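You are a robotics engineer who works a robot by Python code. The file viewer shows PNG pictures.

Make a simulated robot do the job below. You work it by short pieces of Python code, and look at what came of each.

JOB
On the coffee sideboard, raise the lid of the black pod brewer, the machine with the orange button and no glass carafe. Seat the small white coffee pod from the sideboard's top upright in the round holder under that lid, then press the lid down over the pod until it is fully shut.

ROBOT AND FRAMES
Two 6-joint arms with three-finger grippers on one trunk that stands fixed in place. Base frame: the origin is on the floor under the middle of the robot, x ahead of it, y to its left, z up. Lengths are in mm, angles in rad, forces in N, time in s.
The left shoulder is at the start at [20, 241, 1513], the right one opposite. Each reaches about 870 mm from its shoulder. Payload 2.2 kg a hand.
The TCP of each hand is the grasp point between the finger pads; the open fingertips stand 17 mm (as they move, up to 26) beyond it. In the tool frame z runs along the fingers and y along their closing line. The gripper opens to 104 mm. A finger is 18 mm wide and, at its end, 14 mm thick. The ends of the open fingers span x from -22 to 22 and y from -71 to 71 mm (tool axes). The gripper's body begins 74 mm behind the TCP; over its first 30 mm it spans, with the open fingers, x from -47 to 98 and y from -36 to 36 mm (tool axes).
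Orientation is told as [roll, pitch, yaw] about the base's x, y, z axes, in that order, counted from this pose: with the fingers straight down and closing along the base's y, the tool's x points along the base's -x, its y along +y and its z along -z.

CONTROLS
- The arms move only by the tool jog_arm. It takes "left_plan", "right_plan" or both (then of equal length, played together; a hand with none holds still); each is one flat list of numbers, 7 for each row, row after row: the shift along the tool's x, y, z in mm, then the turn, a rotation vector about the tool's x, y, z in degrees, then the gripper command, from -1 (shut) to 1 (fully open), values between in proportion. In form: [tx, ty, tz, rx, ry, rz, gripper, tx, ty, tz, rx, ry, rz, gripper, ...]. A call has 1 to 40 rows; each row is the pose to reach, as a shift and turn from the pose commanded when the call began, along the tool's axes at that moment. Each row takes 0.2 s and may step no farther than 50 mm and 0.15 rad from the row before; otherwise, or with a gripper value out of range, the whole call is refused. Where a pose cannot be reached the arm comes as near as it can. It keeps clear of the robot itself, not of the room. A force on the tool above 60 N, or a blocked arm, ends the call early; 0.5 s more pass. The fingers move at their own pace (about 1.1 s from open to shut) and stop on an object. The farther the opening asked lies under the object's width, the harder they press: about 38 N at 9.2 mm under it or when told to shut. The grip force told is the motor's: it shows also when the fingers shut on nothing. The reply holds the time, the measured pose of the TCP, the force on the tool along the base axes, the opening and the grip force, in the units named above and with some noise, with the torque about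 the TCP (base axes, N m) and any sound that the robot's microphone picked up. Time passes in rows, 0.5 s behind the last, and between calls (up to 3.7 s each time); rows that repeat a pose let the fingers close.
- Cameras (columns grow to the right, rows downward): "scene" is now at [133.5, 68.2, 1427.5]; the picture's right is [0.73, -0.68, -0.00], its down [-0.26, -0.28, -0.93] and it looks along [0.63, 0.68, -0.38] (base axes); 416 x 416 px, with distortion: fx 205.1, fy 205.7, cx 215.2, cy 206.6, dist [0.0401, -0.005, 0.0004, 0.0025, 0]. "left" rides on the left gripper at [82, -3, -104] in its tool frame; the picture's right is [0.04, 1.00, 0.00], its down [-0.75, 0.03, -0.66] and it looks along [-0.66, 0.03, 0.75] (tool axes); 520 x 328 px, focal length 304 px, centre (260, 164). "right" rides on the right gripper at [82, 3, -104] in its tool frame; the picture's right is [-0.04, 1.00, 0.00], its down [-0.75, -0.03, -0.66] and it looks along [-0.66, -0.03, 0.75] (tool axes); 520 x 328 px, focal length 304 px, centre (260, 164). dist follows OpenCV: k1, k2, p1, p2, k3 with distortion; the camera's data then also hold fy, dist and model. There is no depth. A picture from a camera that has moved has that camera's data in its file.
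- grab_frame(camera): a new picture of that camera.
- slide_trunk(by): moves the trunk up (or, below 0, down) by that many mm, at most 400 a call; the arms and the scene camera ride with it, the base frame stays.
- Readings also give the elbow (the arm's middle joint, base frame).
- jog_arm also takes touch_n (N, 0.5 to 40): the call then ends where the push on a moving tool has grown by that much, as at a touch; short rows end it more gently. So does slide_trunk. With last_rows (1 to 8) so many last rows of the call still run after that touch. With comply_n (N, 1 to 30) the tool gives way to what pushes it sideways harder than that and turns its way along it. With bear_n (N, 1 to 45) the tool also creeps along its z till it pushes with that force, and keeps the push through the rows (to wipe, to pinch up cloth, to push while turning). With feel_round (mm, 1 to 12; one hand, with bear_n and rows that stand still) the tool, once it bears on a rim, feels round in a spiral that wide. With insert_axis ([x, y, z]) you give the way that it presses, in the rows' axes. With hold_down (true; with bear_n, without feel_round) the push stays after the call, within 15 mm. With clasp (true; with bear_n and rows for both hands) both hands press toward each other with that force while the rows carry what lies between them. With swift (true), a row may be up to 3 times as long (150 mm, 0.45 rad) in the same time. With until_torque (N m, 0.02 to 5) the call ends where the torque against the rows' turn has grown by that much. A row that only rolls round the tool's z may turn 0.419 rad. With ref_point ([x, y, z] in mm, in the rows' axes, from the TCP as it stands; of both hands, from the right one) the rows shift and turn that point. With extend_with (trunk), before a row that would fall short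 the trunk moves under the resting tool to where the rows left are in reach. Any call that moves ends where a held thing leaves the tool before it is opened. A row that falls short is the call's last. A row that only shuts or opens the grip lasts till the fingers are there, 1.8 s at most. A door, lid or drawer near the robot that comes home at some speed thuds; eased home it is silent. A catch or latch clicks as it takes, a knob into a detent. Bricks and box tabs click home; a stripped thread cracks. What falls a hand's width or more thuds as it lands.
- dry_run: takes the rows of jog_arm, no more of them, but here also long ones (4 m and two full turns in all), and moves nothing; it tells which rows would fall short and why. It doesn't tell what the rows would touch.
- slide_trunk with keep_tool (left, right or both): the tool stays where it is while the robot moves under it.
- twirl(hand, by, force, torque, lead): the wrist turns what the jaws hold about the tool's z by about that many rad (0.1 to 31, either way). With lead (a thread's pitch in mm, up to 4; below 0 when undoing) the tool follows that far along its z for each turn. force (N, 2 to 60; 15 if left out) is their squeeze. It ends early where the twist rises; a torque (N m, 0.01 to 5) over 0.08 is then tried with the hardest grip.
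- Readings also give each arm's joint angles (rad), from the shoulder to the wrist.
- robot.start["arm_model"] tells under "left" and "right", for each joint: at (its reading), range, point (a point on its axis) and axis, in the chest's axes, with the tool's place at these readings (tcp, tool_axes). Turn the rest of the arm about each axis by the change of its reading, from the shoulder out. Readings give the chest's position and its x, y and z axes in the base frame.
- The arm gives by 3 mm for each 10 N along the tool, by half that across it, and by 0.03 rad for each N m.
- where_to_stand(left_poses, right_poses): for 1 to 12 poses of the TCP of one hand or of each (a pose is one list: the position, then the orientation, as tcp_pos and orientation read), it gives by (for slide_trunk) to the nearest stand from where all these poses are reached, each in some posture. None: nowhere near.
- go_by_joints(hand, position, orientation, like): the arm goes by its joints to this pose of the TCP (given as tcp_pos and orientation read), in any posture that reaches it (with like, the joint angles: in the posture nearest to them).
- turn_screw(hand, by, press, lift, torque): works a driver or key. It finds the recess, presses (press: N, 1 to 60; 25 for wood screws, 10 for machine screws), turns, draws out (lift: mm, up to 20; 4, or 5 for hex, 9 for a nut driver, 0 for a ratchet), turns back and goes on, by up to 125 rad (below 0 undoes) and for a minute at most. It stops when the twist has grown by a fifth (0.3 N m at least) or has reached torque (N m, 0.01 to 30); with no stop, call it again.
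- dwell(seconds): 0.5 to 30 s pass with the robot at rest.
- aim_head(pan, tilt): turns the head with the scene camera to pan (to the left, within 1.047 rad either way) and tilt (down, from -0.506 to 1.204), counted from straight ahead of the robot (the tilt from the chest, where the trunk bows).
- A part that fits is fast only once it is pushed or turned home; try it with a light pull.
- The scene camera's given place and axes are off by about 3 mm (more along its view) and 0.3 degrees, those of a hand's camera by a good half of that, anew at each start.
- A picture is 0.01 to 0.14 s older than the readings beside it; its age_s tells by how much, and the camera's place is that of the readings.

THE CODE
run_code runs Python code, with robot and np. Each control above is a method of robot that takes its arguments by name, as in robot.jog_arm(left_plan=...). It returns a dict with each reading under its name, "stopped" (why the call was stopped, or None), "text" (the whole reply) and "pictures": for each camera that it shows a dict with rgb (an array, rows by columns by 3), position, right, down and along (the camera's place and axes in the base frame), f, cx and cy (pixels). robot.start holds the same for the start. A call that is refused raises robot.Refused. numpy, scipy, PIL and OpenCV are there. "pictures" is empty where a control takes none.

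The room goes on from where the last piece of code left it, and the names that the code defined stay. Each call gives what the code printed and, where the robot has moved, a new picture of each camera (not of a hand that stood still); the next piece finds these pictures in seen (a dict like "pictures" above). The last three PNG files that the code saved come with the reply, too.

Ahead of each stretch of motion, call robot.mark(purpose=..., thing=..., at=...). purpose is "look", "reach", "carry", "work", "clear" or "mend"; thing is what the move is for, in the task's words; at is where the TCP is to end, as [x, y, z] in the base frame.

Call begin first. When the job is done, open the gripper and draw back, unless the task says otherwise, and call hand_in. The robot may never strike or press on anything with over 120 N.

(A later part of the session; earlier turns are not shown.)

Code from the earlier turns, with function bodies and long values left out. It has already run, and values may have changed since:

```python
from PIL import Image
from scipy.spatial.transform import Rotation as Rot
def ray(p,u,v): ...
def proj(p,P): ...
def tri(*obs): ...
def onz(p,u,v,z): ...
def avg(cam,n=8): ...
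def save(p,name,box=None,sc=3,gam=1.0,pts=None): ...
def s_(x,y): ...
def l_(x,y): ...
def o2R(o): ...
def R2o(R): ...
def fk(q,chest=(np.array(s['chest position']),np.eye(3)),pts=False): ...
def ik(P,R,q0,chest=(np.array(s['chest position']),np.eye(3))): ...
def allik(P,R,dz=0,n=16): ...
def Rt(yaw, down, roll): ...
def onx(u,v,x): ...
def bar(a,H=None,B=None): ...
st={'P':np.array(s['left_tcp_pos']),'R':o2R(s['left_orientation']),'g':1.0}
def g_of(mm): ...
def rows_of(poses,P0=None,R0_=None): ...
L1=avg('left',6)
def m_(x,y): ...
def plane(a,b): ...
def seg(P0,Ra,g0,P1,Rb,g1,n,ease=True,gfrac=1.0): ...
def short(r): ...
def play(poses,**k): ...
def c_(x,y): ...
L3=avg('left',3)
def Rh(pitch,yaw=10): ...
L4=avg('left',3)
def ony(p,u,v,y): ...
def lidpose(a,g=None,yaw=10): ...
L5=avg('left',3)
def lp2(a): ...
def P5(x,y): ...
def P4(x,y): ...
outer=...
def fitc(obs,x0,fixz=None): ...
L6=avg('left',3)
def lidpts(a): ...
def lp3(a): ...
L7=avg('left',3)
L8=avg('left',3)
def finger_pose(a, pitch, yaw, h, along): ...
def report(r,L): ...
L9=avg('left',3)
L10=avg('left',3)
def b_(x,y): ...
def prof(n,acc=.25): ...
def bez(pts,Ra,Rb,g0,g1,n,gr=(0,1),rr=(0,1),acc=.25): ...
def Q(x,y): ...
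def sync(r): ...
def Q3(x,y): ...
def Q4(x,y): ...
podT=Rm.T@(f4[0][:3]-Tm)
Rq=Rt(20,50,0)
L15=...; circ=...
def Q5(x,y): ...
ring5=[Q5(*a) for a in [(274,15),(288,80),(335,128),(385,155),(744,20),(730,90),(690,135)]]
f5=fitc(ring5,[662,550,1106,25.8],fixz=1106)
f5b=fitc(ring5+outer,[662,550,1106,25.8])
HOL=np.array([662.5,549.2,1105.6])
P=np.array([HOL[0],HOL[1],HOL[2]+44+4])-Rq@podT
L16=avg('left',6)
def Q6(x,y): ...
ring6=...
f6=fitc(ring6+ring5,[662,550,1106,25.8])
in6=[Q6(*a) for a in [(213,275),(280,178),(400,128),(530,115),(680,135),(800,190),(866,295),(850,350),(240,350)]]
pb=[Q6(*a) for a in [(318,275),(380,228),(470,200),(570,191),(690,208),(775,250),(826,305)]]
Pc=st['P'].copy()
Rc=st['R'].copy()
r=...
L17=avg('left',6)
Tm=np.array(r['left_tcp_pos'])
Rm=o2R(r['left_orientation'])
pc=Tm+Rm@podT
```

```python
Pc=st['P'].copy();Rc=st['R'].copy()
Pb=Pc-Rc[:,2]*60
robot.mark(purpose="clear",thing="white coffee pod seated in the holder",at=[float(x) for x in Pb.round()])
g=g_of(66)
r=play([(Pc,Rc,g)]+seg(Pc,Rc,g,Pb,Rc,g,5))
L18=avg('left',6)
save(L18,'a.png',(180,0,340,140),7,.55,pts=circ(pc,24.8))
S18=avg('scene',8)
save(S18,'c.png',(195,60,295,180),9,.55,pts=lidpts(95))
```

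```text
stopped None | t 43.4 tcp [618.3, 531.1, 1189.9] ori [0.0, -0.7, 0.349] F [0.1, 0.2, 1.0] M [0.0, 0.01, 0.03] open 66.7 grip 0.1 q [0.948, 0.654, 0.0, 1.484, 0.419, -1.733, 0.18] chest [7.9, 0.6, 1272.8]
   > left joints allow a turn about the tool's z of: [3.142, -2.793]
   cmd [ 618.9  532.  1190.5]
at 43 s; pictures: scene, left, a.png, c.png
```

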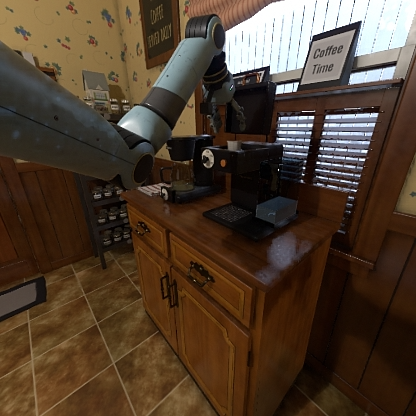

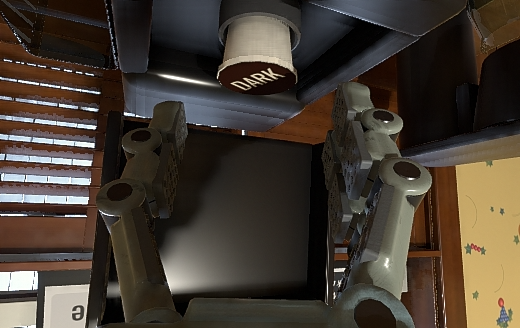

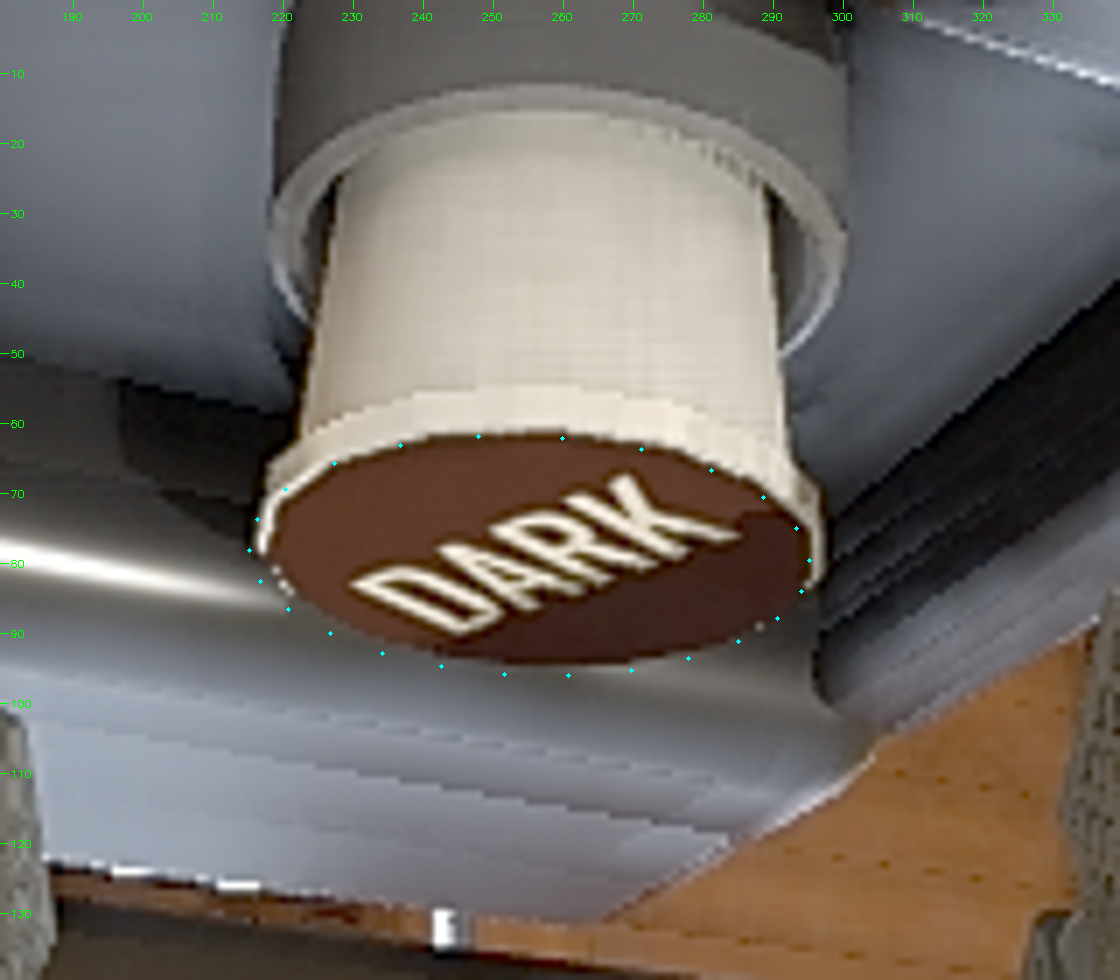

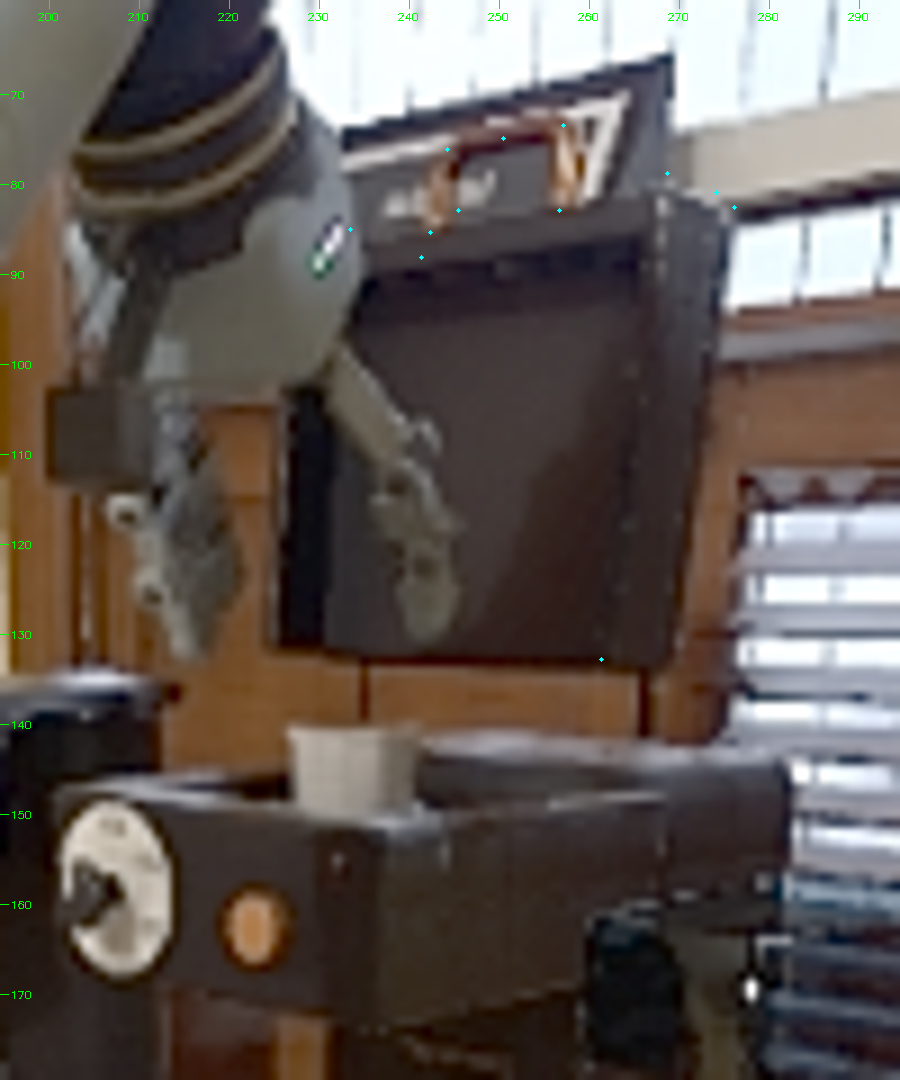

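```python
pts=[ony(L3,253.5,182.7,518.5),ony(L4,254.8,187.6,518.5),ony(L5,254,190.3,518.5),ony(L8,224,205,518.5),ony(L6,251,206,518.5),ony(L7,246,209.3,518.5)]
print(pts)
# bar axis planes from hand pictures
obs=[(L1,(265.3,41),(260.8,99.5)),(L3,(257.5,100),(253.5,160)),(L4,(257.8,100),(255.3,170)),(L5,(258.5,100),(256.5,170)),(L6,(255.7,120),(254.5,185)),(L8,(227.5,110),(227.7,180)),(L9,(233.5,120),(234.3,180)),(L10,(270.5,70),(267.5,125))]
def lidpts2(a): return [bar(a,B=np.array([565.2,y,1130.9])) for y in (530,540,550,560,570)]
for (p,a,b),ang_ in zip(obs,[0,0,17.6,65,95,88.3,95,95]):
    n,c=plane((p,*a),(p,*b));print(ang_,n.round(2),round(n@bar(ang_)-c,1))
ch=(np.array(r['chest position']),np.array(r['chest axes']).T)
print(fk(np.array(r['left_joint angles']),ch)[0],r['left_tcp_pos'])
for dz in (0,140):
  for y0,y1 in [(5,10),(6,16)]:
    c2=(ch[0]+[0,0,dz],ch[1]);q=np.array([1.2,.5,0,1,.4,-1.2,-1.8]);print(dz,y0,y1)
    for a,back in [(95,50),(95,17),(60,17),(30,17),(10,17),(0,17),(-2,17),(0,70)]:
        R=Rh(25+a/95*13,y1+(y0-y1)*a/95);P=bar(a)-R[:,2]*back
        q[1]=min(q[1],1.3);q,e=ik(P,R,q,c2);print('  ',a,P.round(),q.round(2),round(e,1))
```

```text
[array([ 564.7,  518.5, 1131.7]), array([ 567.6,  518.5, 1183.5]), array([ 641.7,  518.5, 1291.6]), array([ 710.1,  518.5, 1320.5]), array([ 730.1,  518.5, 1321.3]), array([ 734.3,  518.5, 1320.4])]
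0 [-0.3  -0.02 -0.95] -0.3
0 [-0.31 -0.01 -0.95] -0.5
17.6 [-0.33  0.01 -0.95] 0.7
65 [-0.53  0.01 -0.85] -4.4
95 [-0.66 -0.01 -0.75] 1.3
88.3 [-0.74  0.01 -0.67] 2.6
95 [-0.63 -0.   -0.78] 1.6
95 [-0.53 -0.01 -0.85] 2.3
[ 617.56331858  531.97570287 1190.23977466] [618.3, 531.1, 1189.9]
0 5 10
   95 [ 691.  545. 1351.] [ 1.45  0.55  0.    0.99  0.39 -1.55 -1.86] 0.0
   95 [ 717.  548. 1331.] [ 1.48  0.52  0.    0.86  0.36 -1.45 -1.9 ] 0.0
   60 [ 619.  547. 1297.] [ 1.02  0.8   0.    1.52  0.69 -1.53 -1.6 ] 0.0
   30 [ 564.  547. 1226.] [ 0.46  1.24  0.    1.83  0.92 -1.09 -1.2 ] 0.0
   10 [ 549.  546. 1168.] [-0.    1.57  0.    1.91  0.74 -0.67 -0.7 ] 4.6
   0 [ 550.  546. 1138.] [-0.11  1.57  0.    1.91  0.55 -0.6  -0.52] 2.8
   -2 [ 551.  546. 1132.] [-0.13  1.57  0.    1.91  0.51 -0.59 -0.48] 1.5
   0 [ 503.  537. 1160.] [-0.01  1.57  0.    2.04  0.6  -0.87 -0.53] 39.9
0 6 16
   95 [ 691.  544. 1351.] [ 1.45  0.55  0.    1.01  0.37 -1.56 -1.85] 0.0
   95 [ 717.  547. 1331.] [ 1.47  0.52  0.    0.87  0.34 -1.45 -1.89] 0.0
   60 [ 619.  546. 1297.] [ 1.01  0.78  0.    1.55  0.61 -1.54 -1.58] 0.0
   30 [ 564.  545. 1226.] [ 0.49  1.16  0.    1.87  0.78 -1.19 -1.17] 0.0
   10 [ 550.  545. 1168.] [ 0.13  1.38  0.    1.95  0.63 -0.89 -0.79] 0.0
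   0 [ 550.  544. 1138.] [ 0.07  1.32  0.    1.96  0.49 -0.87 -0.74] 0.0
   -2 [ 551.  544. 1132.] [ 0.07  1.29  0.    1.95  0.47 -0.87 -0.75] 0.0
   0 [ 504.  530. 1159.] [-0.04  1.57  0.    2.11  0.46 -0.97 -0.41] 25.3
140 5 10
   95 [ 691.  545. 1351.] [ 1.05  0.63  0.    1.22  0.55 -1.38 -1.77] 0.0
   95 [ 717.  548. 1331.] [ 1.1   0.58  0.    1.07  0.51 -1.29 -1.82] 0.0
   60 [ 619.  547. 1297.] [ 0.6   0.89  0.    1.61  0.75 -1.19 -1.49] 0.0
   30 [ 564.  547. 1226.] [ 0.11  1.19  0.    1.82  0.7  -0.77 -1.07] 0.0
   10 [ 549.  546. 1168.] [-0.05  1.14  0.    1.81  0.48 -0.62 -0.91] 0.0
   0 [ 550.  546. 1138.] [-0.05  1.04  0.    1.77  0.39 -0.57 -0.94] 0.0
   -2 [ 551.  546. 1132.] [-0.05  1.01  0.    1.76  0.38 -0.56 -0.95] 0.0
   0 [ 503.  537. 1160.] [-0.49  1.57  0.    1.95 -0.16 -0.58  0.15] 6.6
140 6 16
   95 [ 691.  544. 1351.] [ 1.05  0.63  0.    1.23  0.53 -1.39 -1.75] 0.0
   95 [ 717.  547. 1331.] [ 1.09  0.58  0.    1.08  0.49 -1.29 -1.81] 0.0
   60 [ 619.  546. 1297.] [ 0.61  0.87  0.    1.64  0.67 -1.21 -1.45] 0.0
   30 [ 564.  545. 1226.] [ 0.14  1.12  0.    1.85  0.57 -0.88 -1.03] 0.0
   10 [ 550.  545. 1168.] [-0.    1.05  0.    1.85  0.33 -0.75 -0.87] 0.0
   0 [ 550.  544. 1138.] [-0.01  0.95  0.    1.8   0.22 -0.7  -0.88] 0.0
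   -2 [ 551.  544. 1132.] [-0.01  0.93  0.    1.79  0.2  -0.69 -0.88] 0.0
   0 [ 504.  530. 1159.] [-0.31  1.31  0.    2.    0.03 -0.73 -0.3 ] 0.0
at 43 s; pictures: none, as the robot has not moved
```

```python
H=np.array([734.5,549,1149.3])
def Rcl(a): return Rh(25+a/95*13,14+(5-14)*a/95)
Rg=Rcl(95)
robot.mark(purpose="reach",thing="handle of the raised lid",at=[float(x) for x in (bar(95)-Rg[:,2]*17).round()])
r=robot.slide_trunk(by=150);short(r);sync(r)
if r['stopped'] is None:
    P=bar(95)-Rg[:,2]*42
    r=play(bez([st['P'],P-Rg[:,2]*35,P],st['R'],Rg,st['g'],g_of(23),15,gr=(0,.7),acc=.2))
    L19=avg('left',5)
    save(L19,'a.png',(160,0,360,220),5,.6,pts=lidpts(95)+lidpts2(95))
```

```text
stopped None | t 45.8 tcp [620.6, 532.4, 1338.5] ori [0.0, -0.7, 0.349] F [0.3, -0.9, -0.3] M [-0.04, 0.01, 0.01] open 66.7 grip 0.1 q [0.937, 0.637, 0.0, 1.452, 0.396, -1.719, 0.164] chest [0.8, 1.2, 1423.6]
Traceback (most recent call last):
  File "code39", line 9, in <module>
    r=play(bez([st['P'],P-Rg[:,2]*35,P],st['R'],Rg,st['g'],g_of(23),15,gr=(0,.7),acc=.2))
  File "code11", line 15, in play
    r=robot.jog_arm(left_plan=rows_of(poses),**k)
Refused: row 4 steps farther than a row can; nothing moved
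at 46 s; pictures: scene, right, left
```

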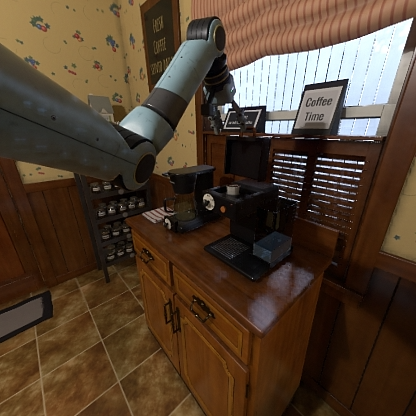

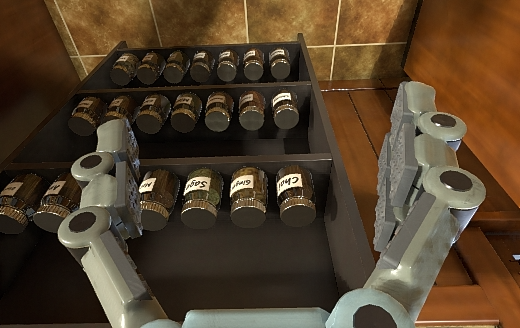

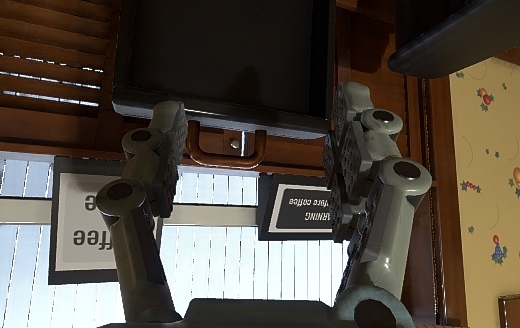

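```python
Lh=avg('left',4)
print(np.degrees(Rot.from_matrix(st['R'].T@Rg).magnitude()))
r=play(bez([st['P'],P-Rg[:,2]*35,P],st['R'],Rg,st['g'],g_of(23),17,gr=(0,.6),acc=.2))
L19=avg('left',5)
save(L19,'a.png',(160,0,360,220),5,.6,pts=lidpts(95)+lidpts2(95))
save(Lh,'b.png',(170,100,300,190),7,.6,pts=lidpts(95)+lidpts2(95))
```

```text
104.26343581259333
stopped None | t 49.6 tcp [696.7, 544.8, 1345.6] ori [0.91, 0.056, -1.504] F [0.1, 0.4, -0.5] M [0.03, -0.04, -0.03] open 22.6 grip 0.0 q [1.026, 0.613, 0.0, 1.166, 0.538, -1.333, -1.791] chest [0.5, 1.0, 1423.7]
   > left joints allow a turn about the tool's z of: [1.222, -4.712]
   cmd [ 698.   545.3 1345.3]
at 50 s; pictures: scene, left, a.png, b.png
```

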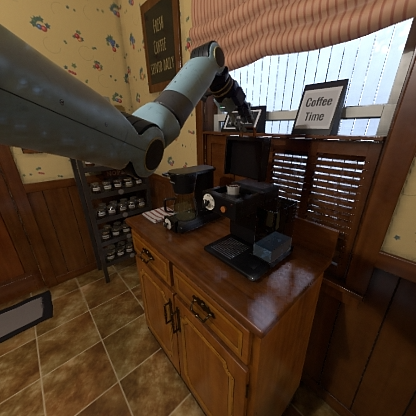

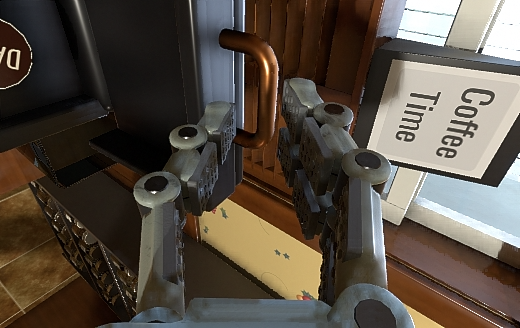

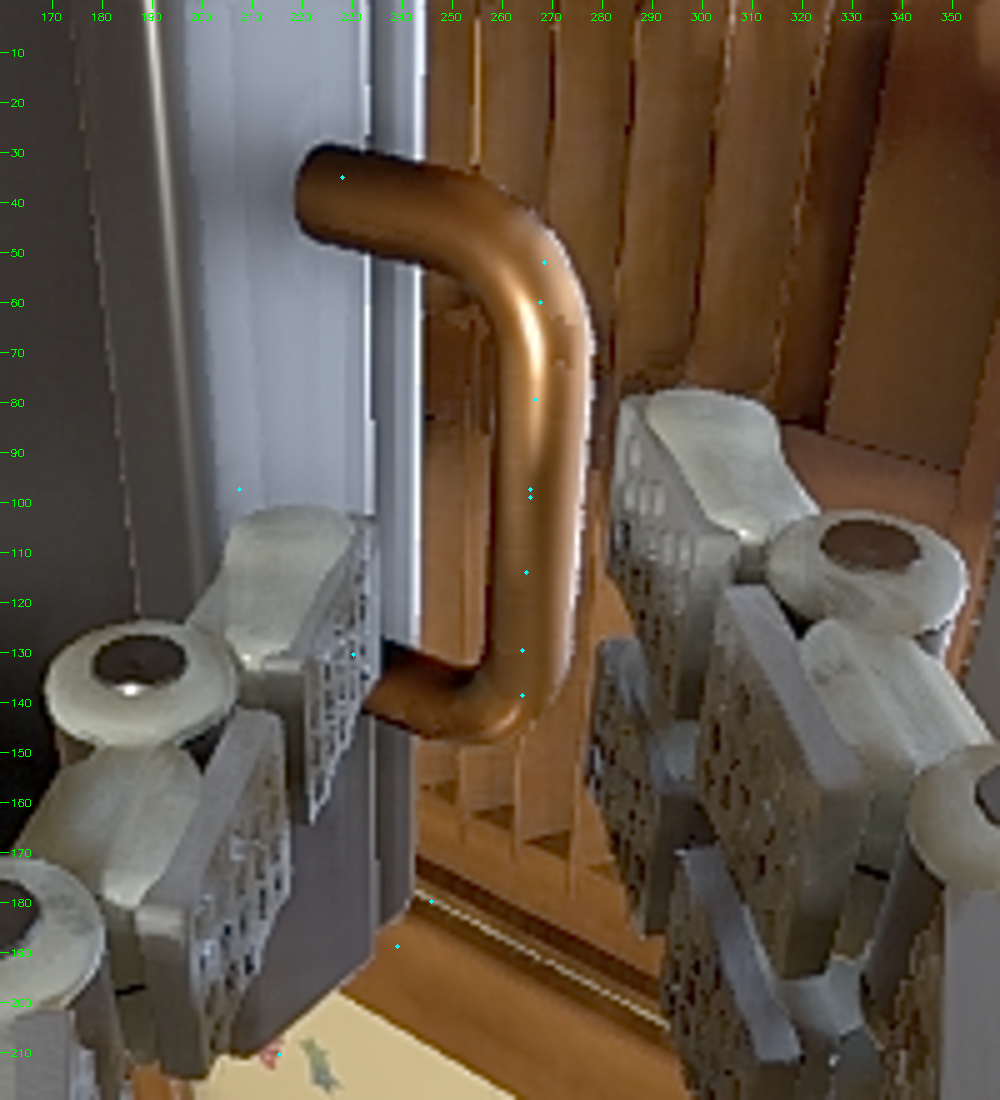

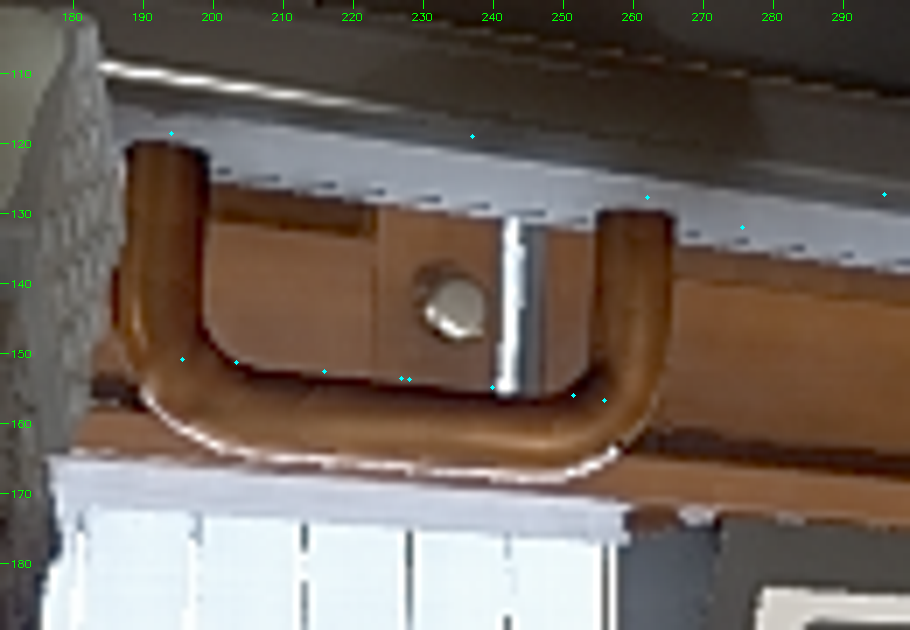

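```python
n1,c1=plane((Lh,170+290/7-.5,100+418/7-.5),(Lh,170+490/7-.5,100+437/7-.5));n2,c2=plane((L19,160+543/5-.5,400/5-.5),(L19,160+533/5-.5,610/5-.5))
bo=np.linalg.solve([[n1[0],n1[2]],[n2[0],n2[2]]],[c1-n1[1]*549,c2-n2[1]*549]);print(bo)
print(ony(L19,257,147.8,518.5))
sync(r)
Bo=np.array([729.3,549,1322.2]);print(st['R'].T@(Bo-st['P']),st['R'].T@(np.array([bo[0],549,bo[1]])-st['P']))
Ra=Rot.from_euler('y',95,degrees=True).as_matrix()[np.ix_([0,2],[0,2])]
B0=np.array([565.2,549,1132.3])
h=np.linalg.solve(np.eye(2)-Ra,Bo[[0,2]]-Ra@B0[[0,2]]);H=np.array([h[0],549,h[1]]);print(H,bar(18),bar(63.5))
Pg=bar(95)-Rg[:,2]*16
r=play(seg(st['P'],st['R'],st['g'],Pg,Rg,g_of(20),3)+[(Pg,Rg,g_of(3))]*2)
L20=avg('left',4)
save(L20,'a.png',(160,20,360,240),5,.6,pts=lidpts2(95))
```

```text
[ 722.20053486 1326.80861765]
[ 727.2  518.5 1317.8]
[ 0.70181907  1.60109277 40.31009739] [ 1.43288959  0.86542059 31.90973525]
[ 734.25564497  549.         1152.06502717] [ 567.36644291  549.         1185.50843658] [ 641.13498392  549.         1294.53962098]
stopped None | t 51.6 tcp [715.3, 546.8, 1333.5] ori [0.912, 0.062, -1.507] F [-0.1, 0.9, 3.0] M [0.38, -0.01, -0.25] open 9.5 grip 25.1 q [1.07, 0.578, 0.0, 1.049, 0.508, -1.264, -1.843] chest [1.3, 0.1, 1423.4]
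   > left joints allow a turn about the tool's z of: [1.047, -4.712]
   cmd [ 716.7  547.6 1332. ]
at 52 s; pictures: scene, left, a.png
```

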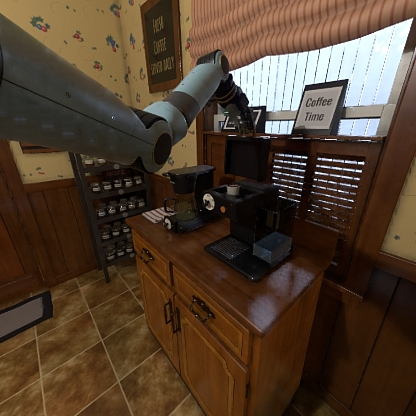

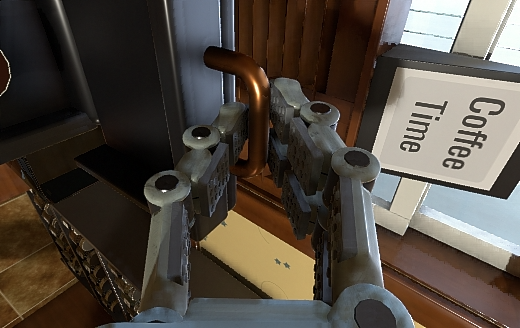

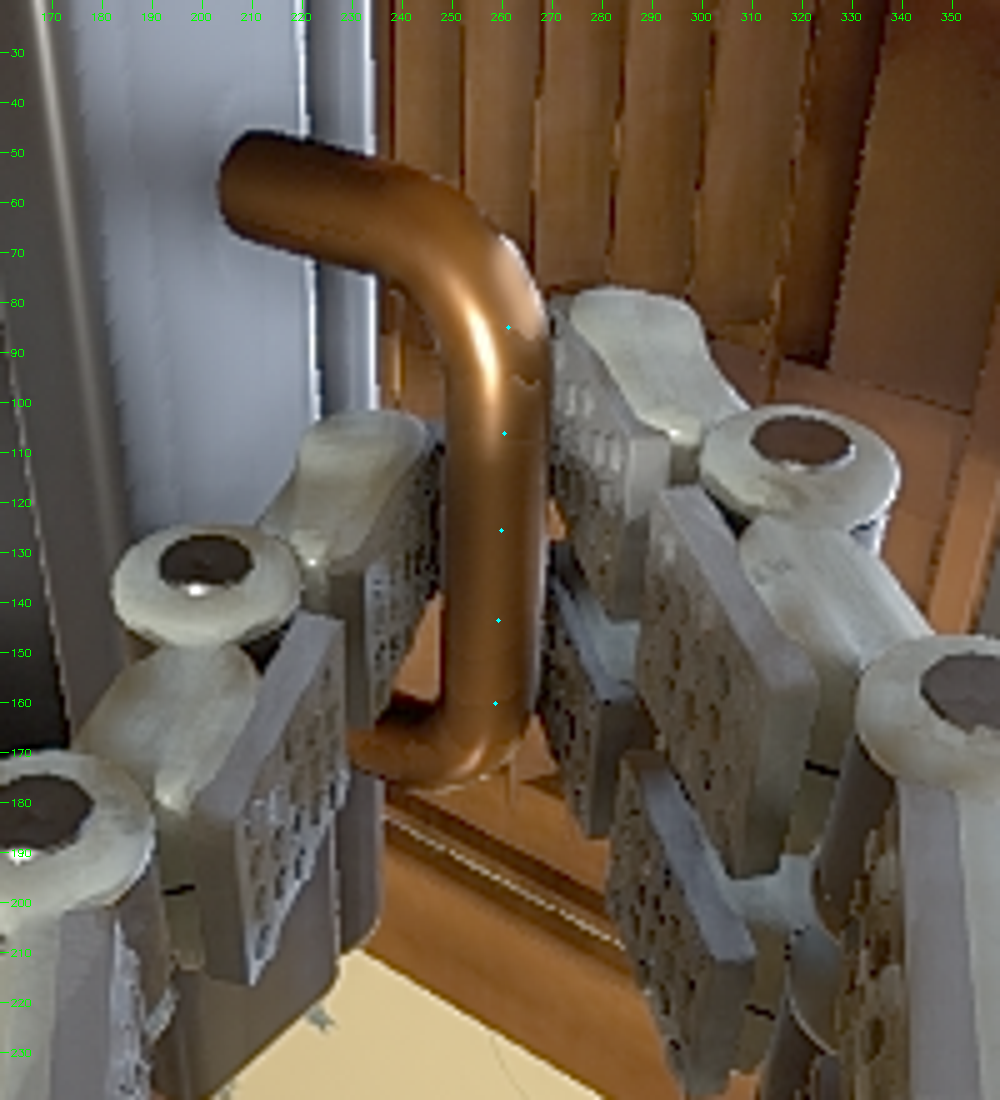

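```python
def cl(a,d=np.zeros(3)):
    R=Rcl(max(a,0));return (bar(a)+d-R[:,2]*16,R,st['g'])
robot.mark(purpose="work",thing="press the lid down over the pod until it is shut",at=[float(x) for x in cl(0)[0].round()])
r=play([cl(a) for a in (93,88,81,73,65,57,50,45)])
L21=avg('left',4)
save(L21,'a.png',None,2.4,.6,pts=lidpts2(45))
```

```text
stopped None | t 53.6 tcp [587.6, 545.7, 1263.0] ori [1.034, 0.091, -1.429] F [2.6, 0.9, -1.2] M [0.21, -0.01, -0.13] open 7.9 grip 19.5 q [0.337, 0.993, 0.0, 1.737, 0.696, -1.009, -1.3] chest [1.8, 0.1, 1422.7]
   > left joints allow a turn about the tool's z of: [1.571, -4.189]
   cmd [ 587.2  546.3 1265.8]
at 54 s; pictures: scene, left, a.png
```

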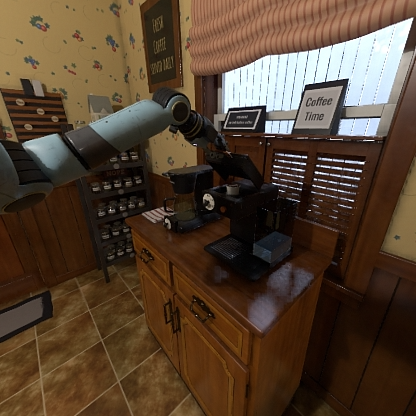

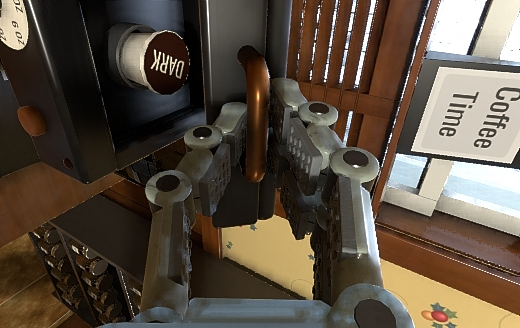

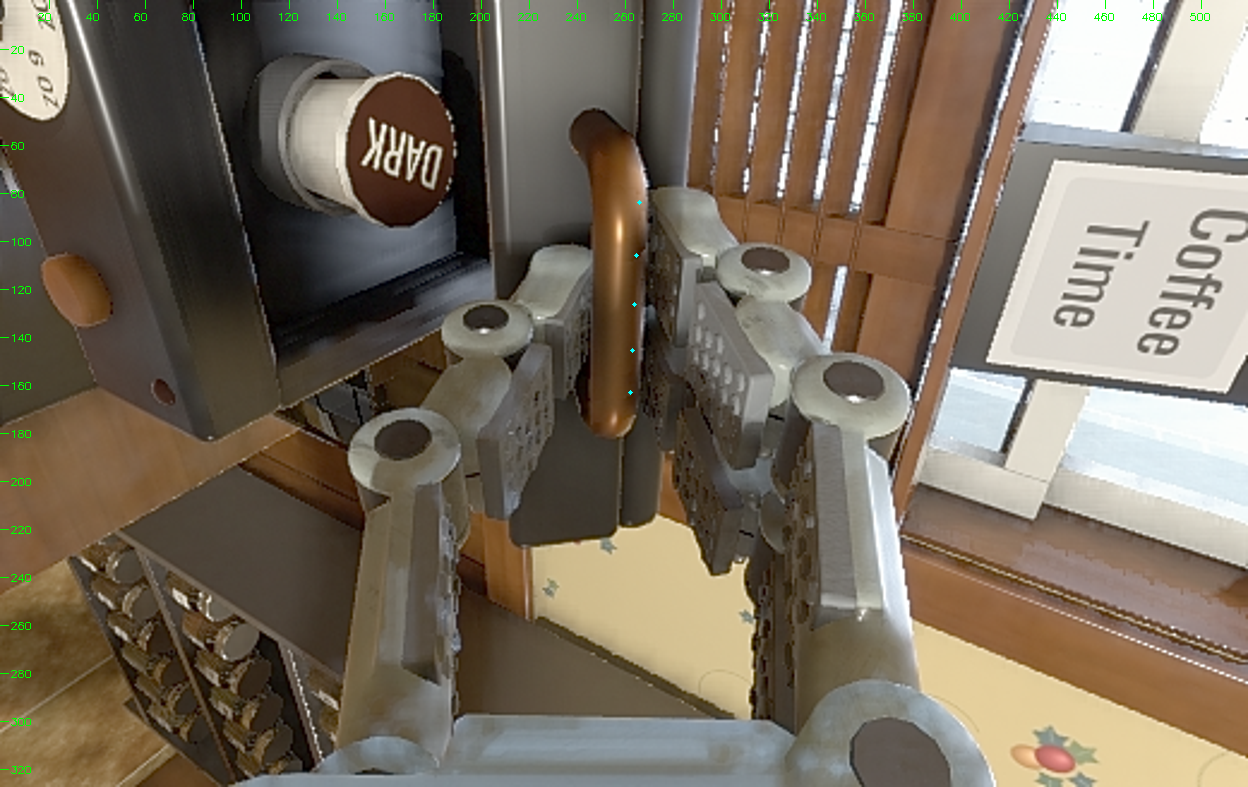

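```python
def Rcl(a): return Rh(np.interp(a,[0,45],[20,25+45/95*13]),np.interp(a,[0,45],[12,14-9*45/95]))
r=play([cl(a) for a in (41,34,26,18,11,7)])
if r['stopped'] is None:
    r=play([cl(a) for a in (5.5,4,2.7,1.6,.7,0,-.7,-1.4,-2.1,-2.8)],touch_n=14)
L22=avg('left',5)
save(L22,'a.png',(140,20,400,300),4,.55,pts=lidpts2(0)+[[580.7,514.9,1073.5]])
S22=avg('scene',8)
save(S22,'c.png',(195,155,295,235),10,.5)
```

```text
stopped None | t 55.3 tcp [551.6, 545.7, 1158.9] ori [1.208, 0.075, -1.384] F [7.8, 2.0, -0.5] M [0.18, -0.1, -0.15] open 7.9 grip 18.3 q [-0.065, 1.005, 0.0, 1.772, 0.271, -0.55, -0.853] chest [2.3, 0.1, 1422.7]
   > left joints allow a turn about the tool's z of: [2.094, -3.84]
   cmd [ 549.5  545.8 1158.9]
stopped stopped in row 10 (left hand): the force on the tool changed by as much as was asked; the commanded pose now lies on the row's line, as far along as the tool got | t 57.9 tcp [552.5, 543.0, 1138.9] ori [1.247, 0.067, -1.377] F [0.9, 2.0, 2.3] M [0.05, -0.13, 0.0] open 7.9 grip 19.3 q [-0.061, 0.927, 0.0, 1.723, 0.182, -0.485, -0.846] chest [1.1, 0.0, 1423.3]
   > left joints allow a turn about the tool's z of: [2.094, -3.84]
   > stopped in row 10 (left hand): the force on the tool changed by as much as was asked; the commanded pose now lies on the row's line, as far along as the tool got
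   cmd [ 552.5  543.  1138.9]
at 58 s; pictures: scene, left, a.png, c.png
```

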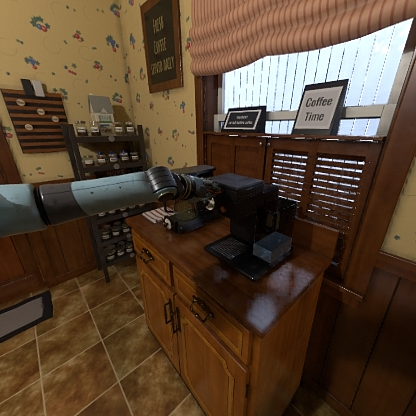

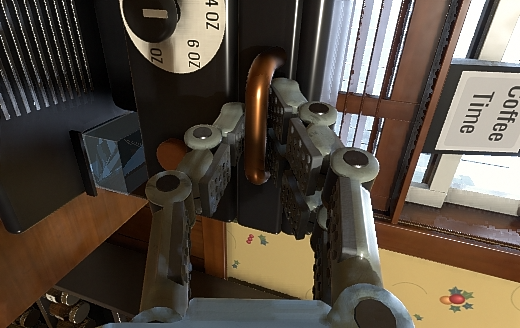

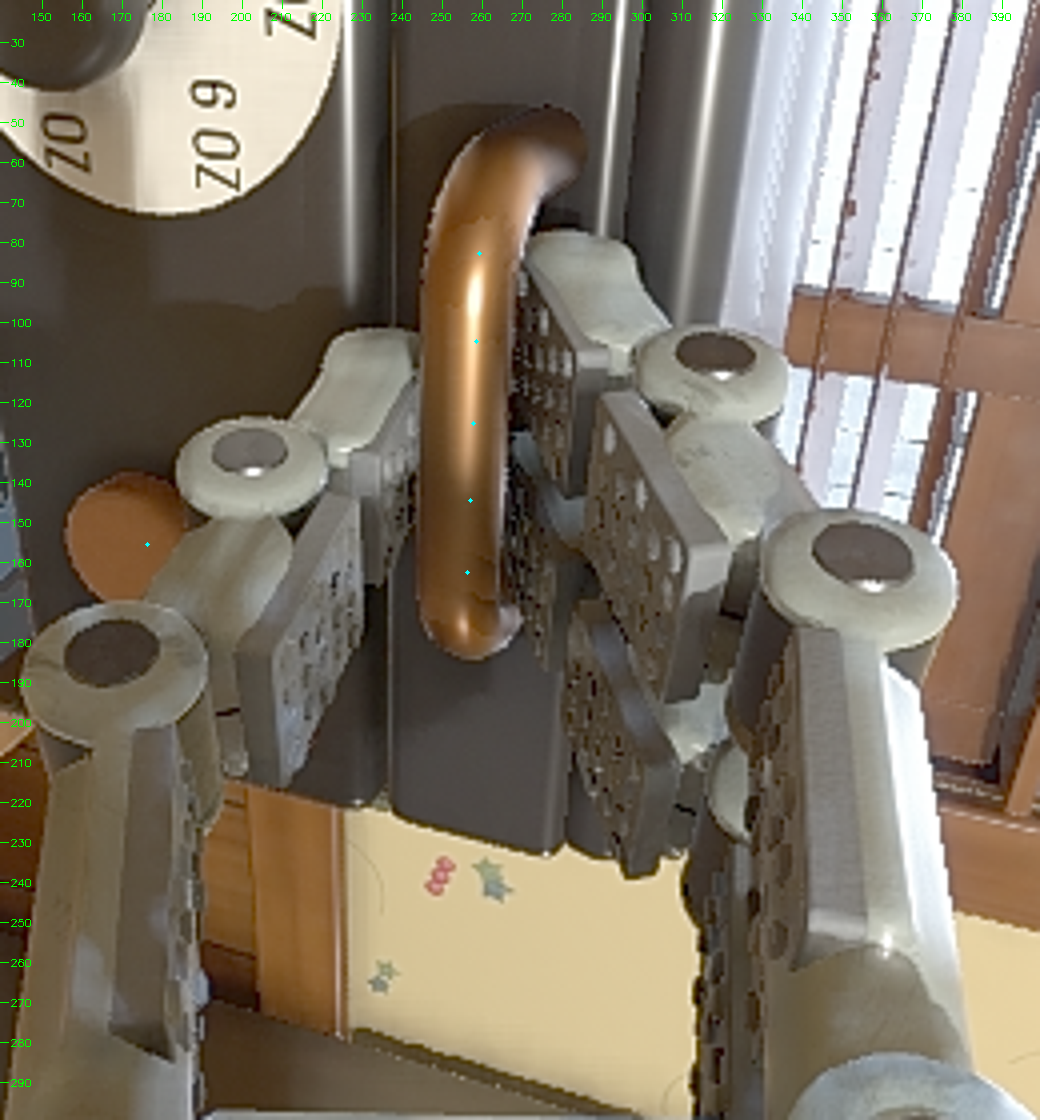

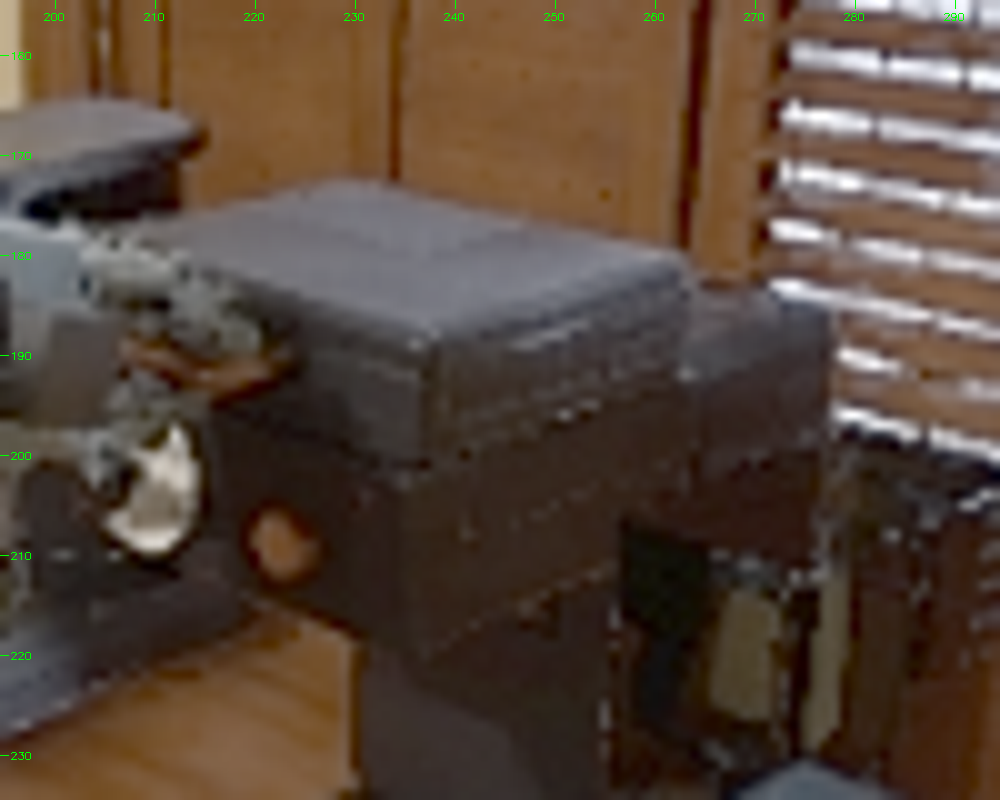

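```python
Pc=st['P'].copy();Rc=st['R'].copy()
Re=Rh(20,16);Pe=np.array([490,528,1158.])
ps=[(Pc-Rc[:,2]*1,Rc,g_of(22))]*2+bez([Pc-Rc[:,2]*1,Pc-Rc[:,2]*35,Pe],Rc,Re,g_of(22),1.0,7,gr=(.3,1))+[(Pe,Re,1.0)]
ps[0]=(Pc,Rc,g_of(22));ps.pop(1)
d=robot.dry_run(left_plan=rows_of(ps))['text'];print(d)
if 'every row' in d:
    robot.mark(purpose="clear",thing="shut lid of the pod brewer",at=[float(x) for x in Pe])
    r=play(ps)
    L23=avg('left',6)
    save(L23,'a.png',(170,0,340,190),5,.55,pts=[[580.7,514.9,1073.5]]);save(L1,'b.png',(170,0,340,190),5,.55,pts=[[580.7,514.9,1073.5]])
    Image.fromarray(np.hstack([np.array(Image.open('b.png')),np.array(Image.open('a.png'))])).save('a.png')
    S23=avg('scene',8)
    save(S23,'b.png',(120,130,340,320),5,.55)
```

```text
every row is in reach
stopped None | t 60.1 tcp [491.2, 530.7, 1156.9] ori [1.224, 0.094, -1.311] F [-0.2, -0.5, 0.9] M [-0.02, 0.0, 0.07] open 104.1 grip 0.0 q [-0.398, 1.279, 0.0, 1.993, -0.188, -0.684, -0.12] chest [1.6, 0.0, 1423.4]
   > left joints allow a turn about the tool's z of: [2.793, -3.142]
   cmd [ 490.  528. 1158.]
at 60 s; pictures: scene, left, a.png, b.png
```

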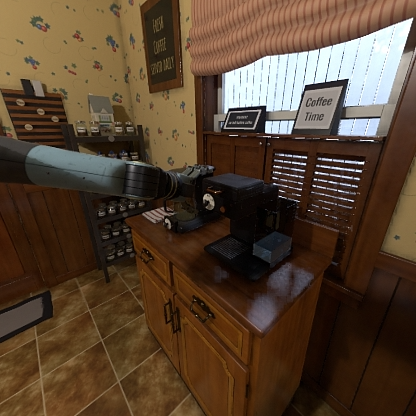

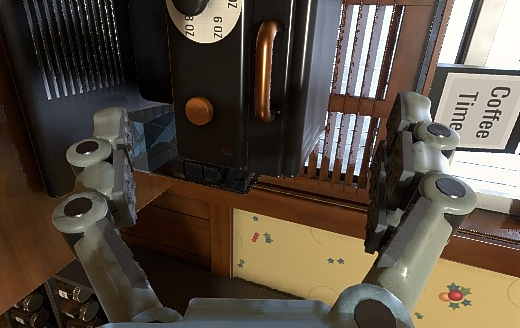

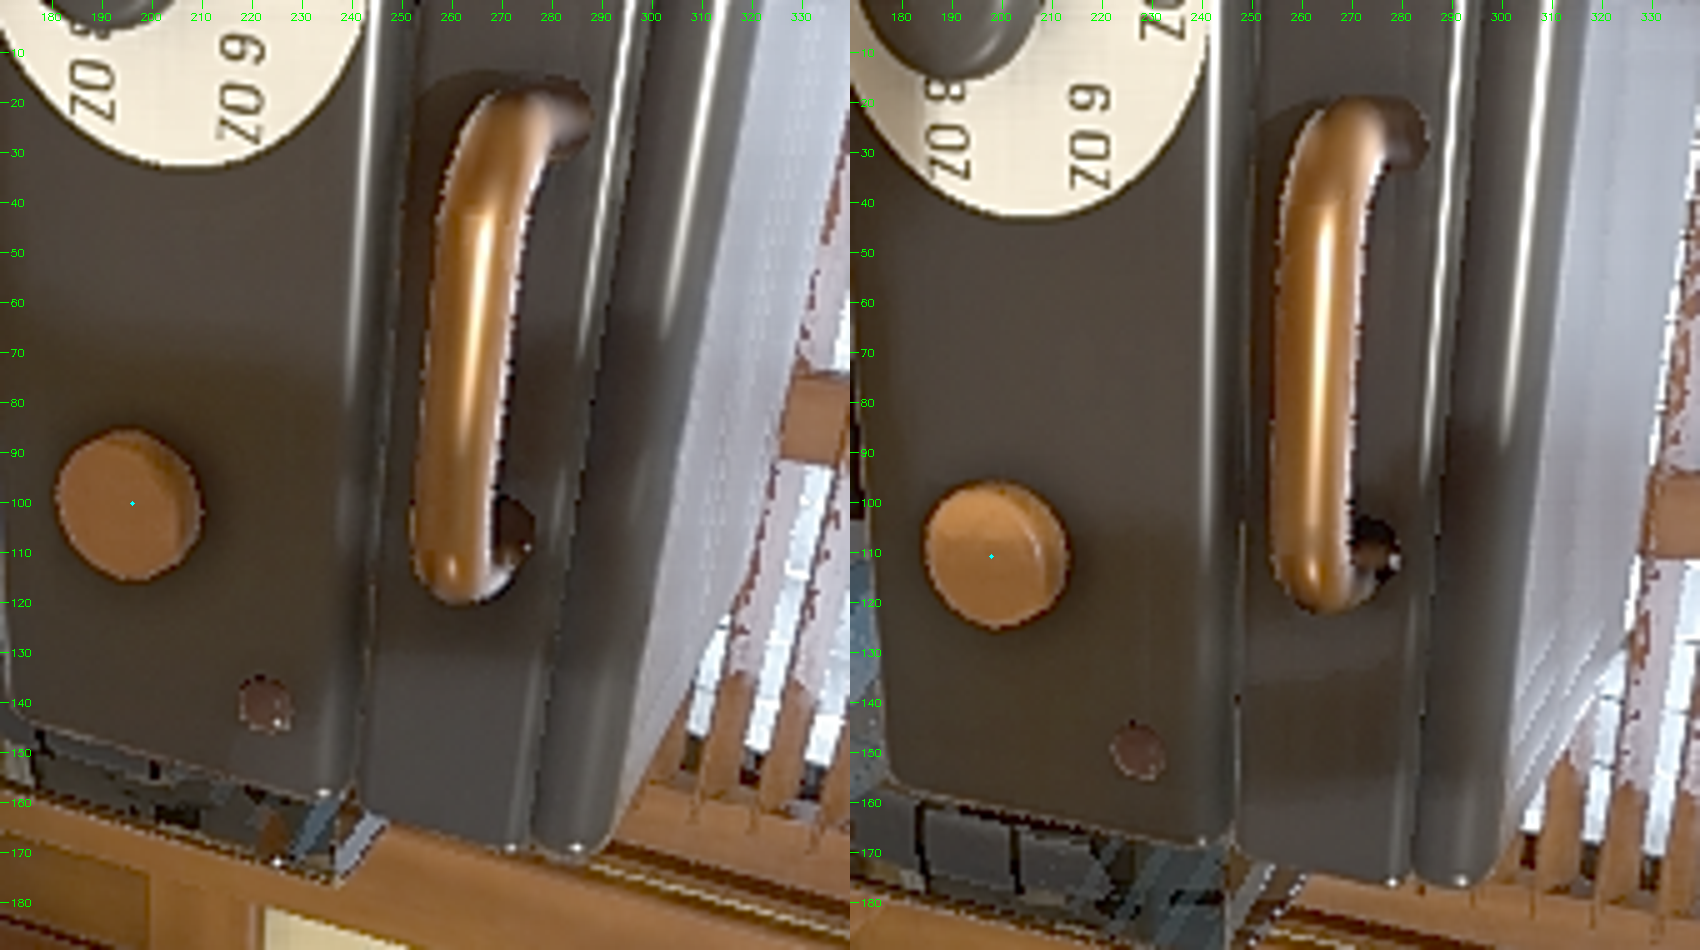

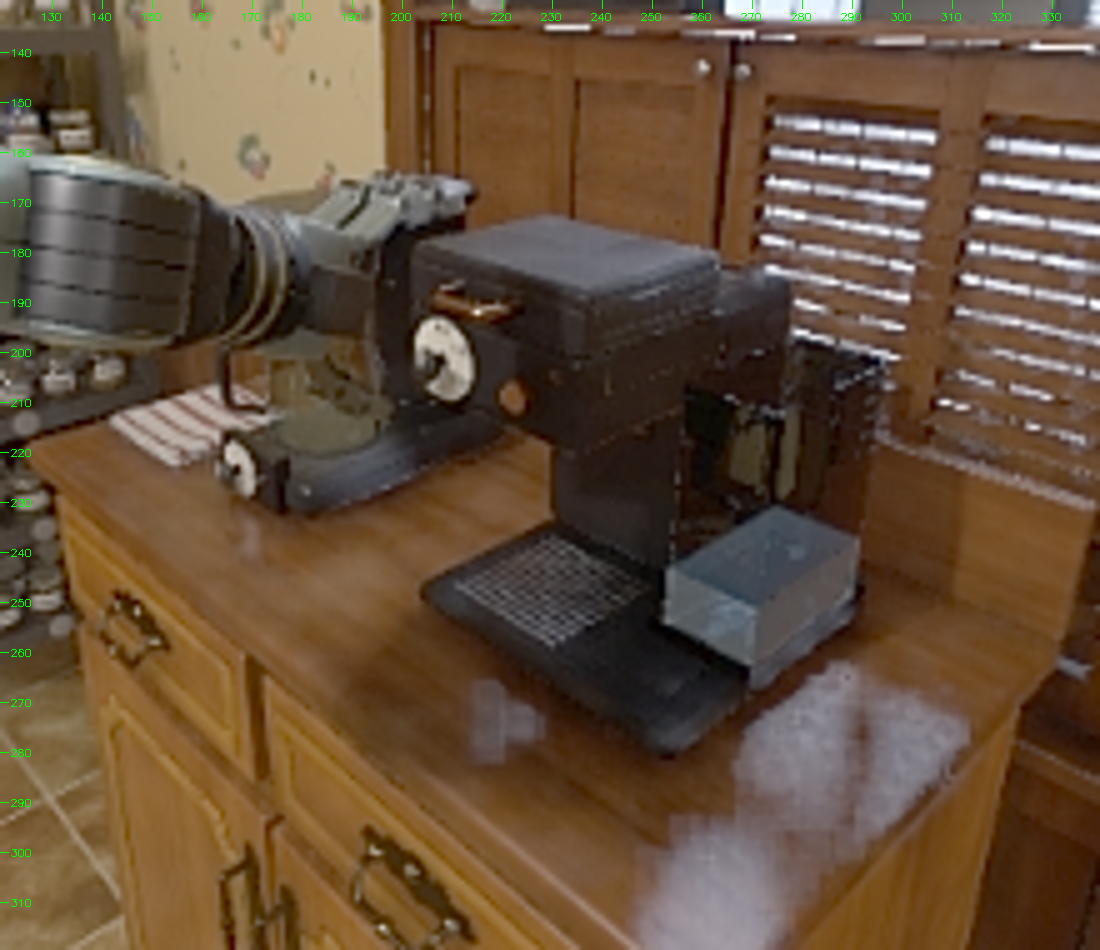

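Request:
hand_in()

```text
Handed in.
```

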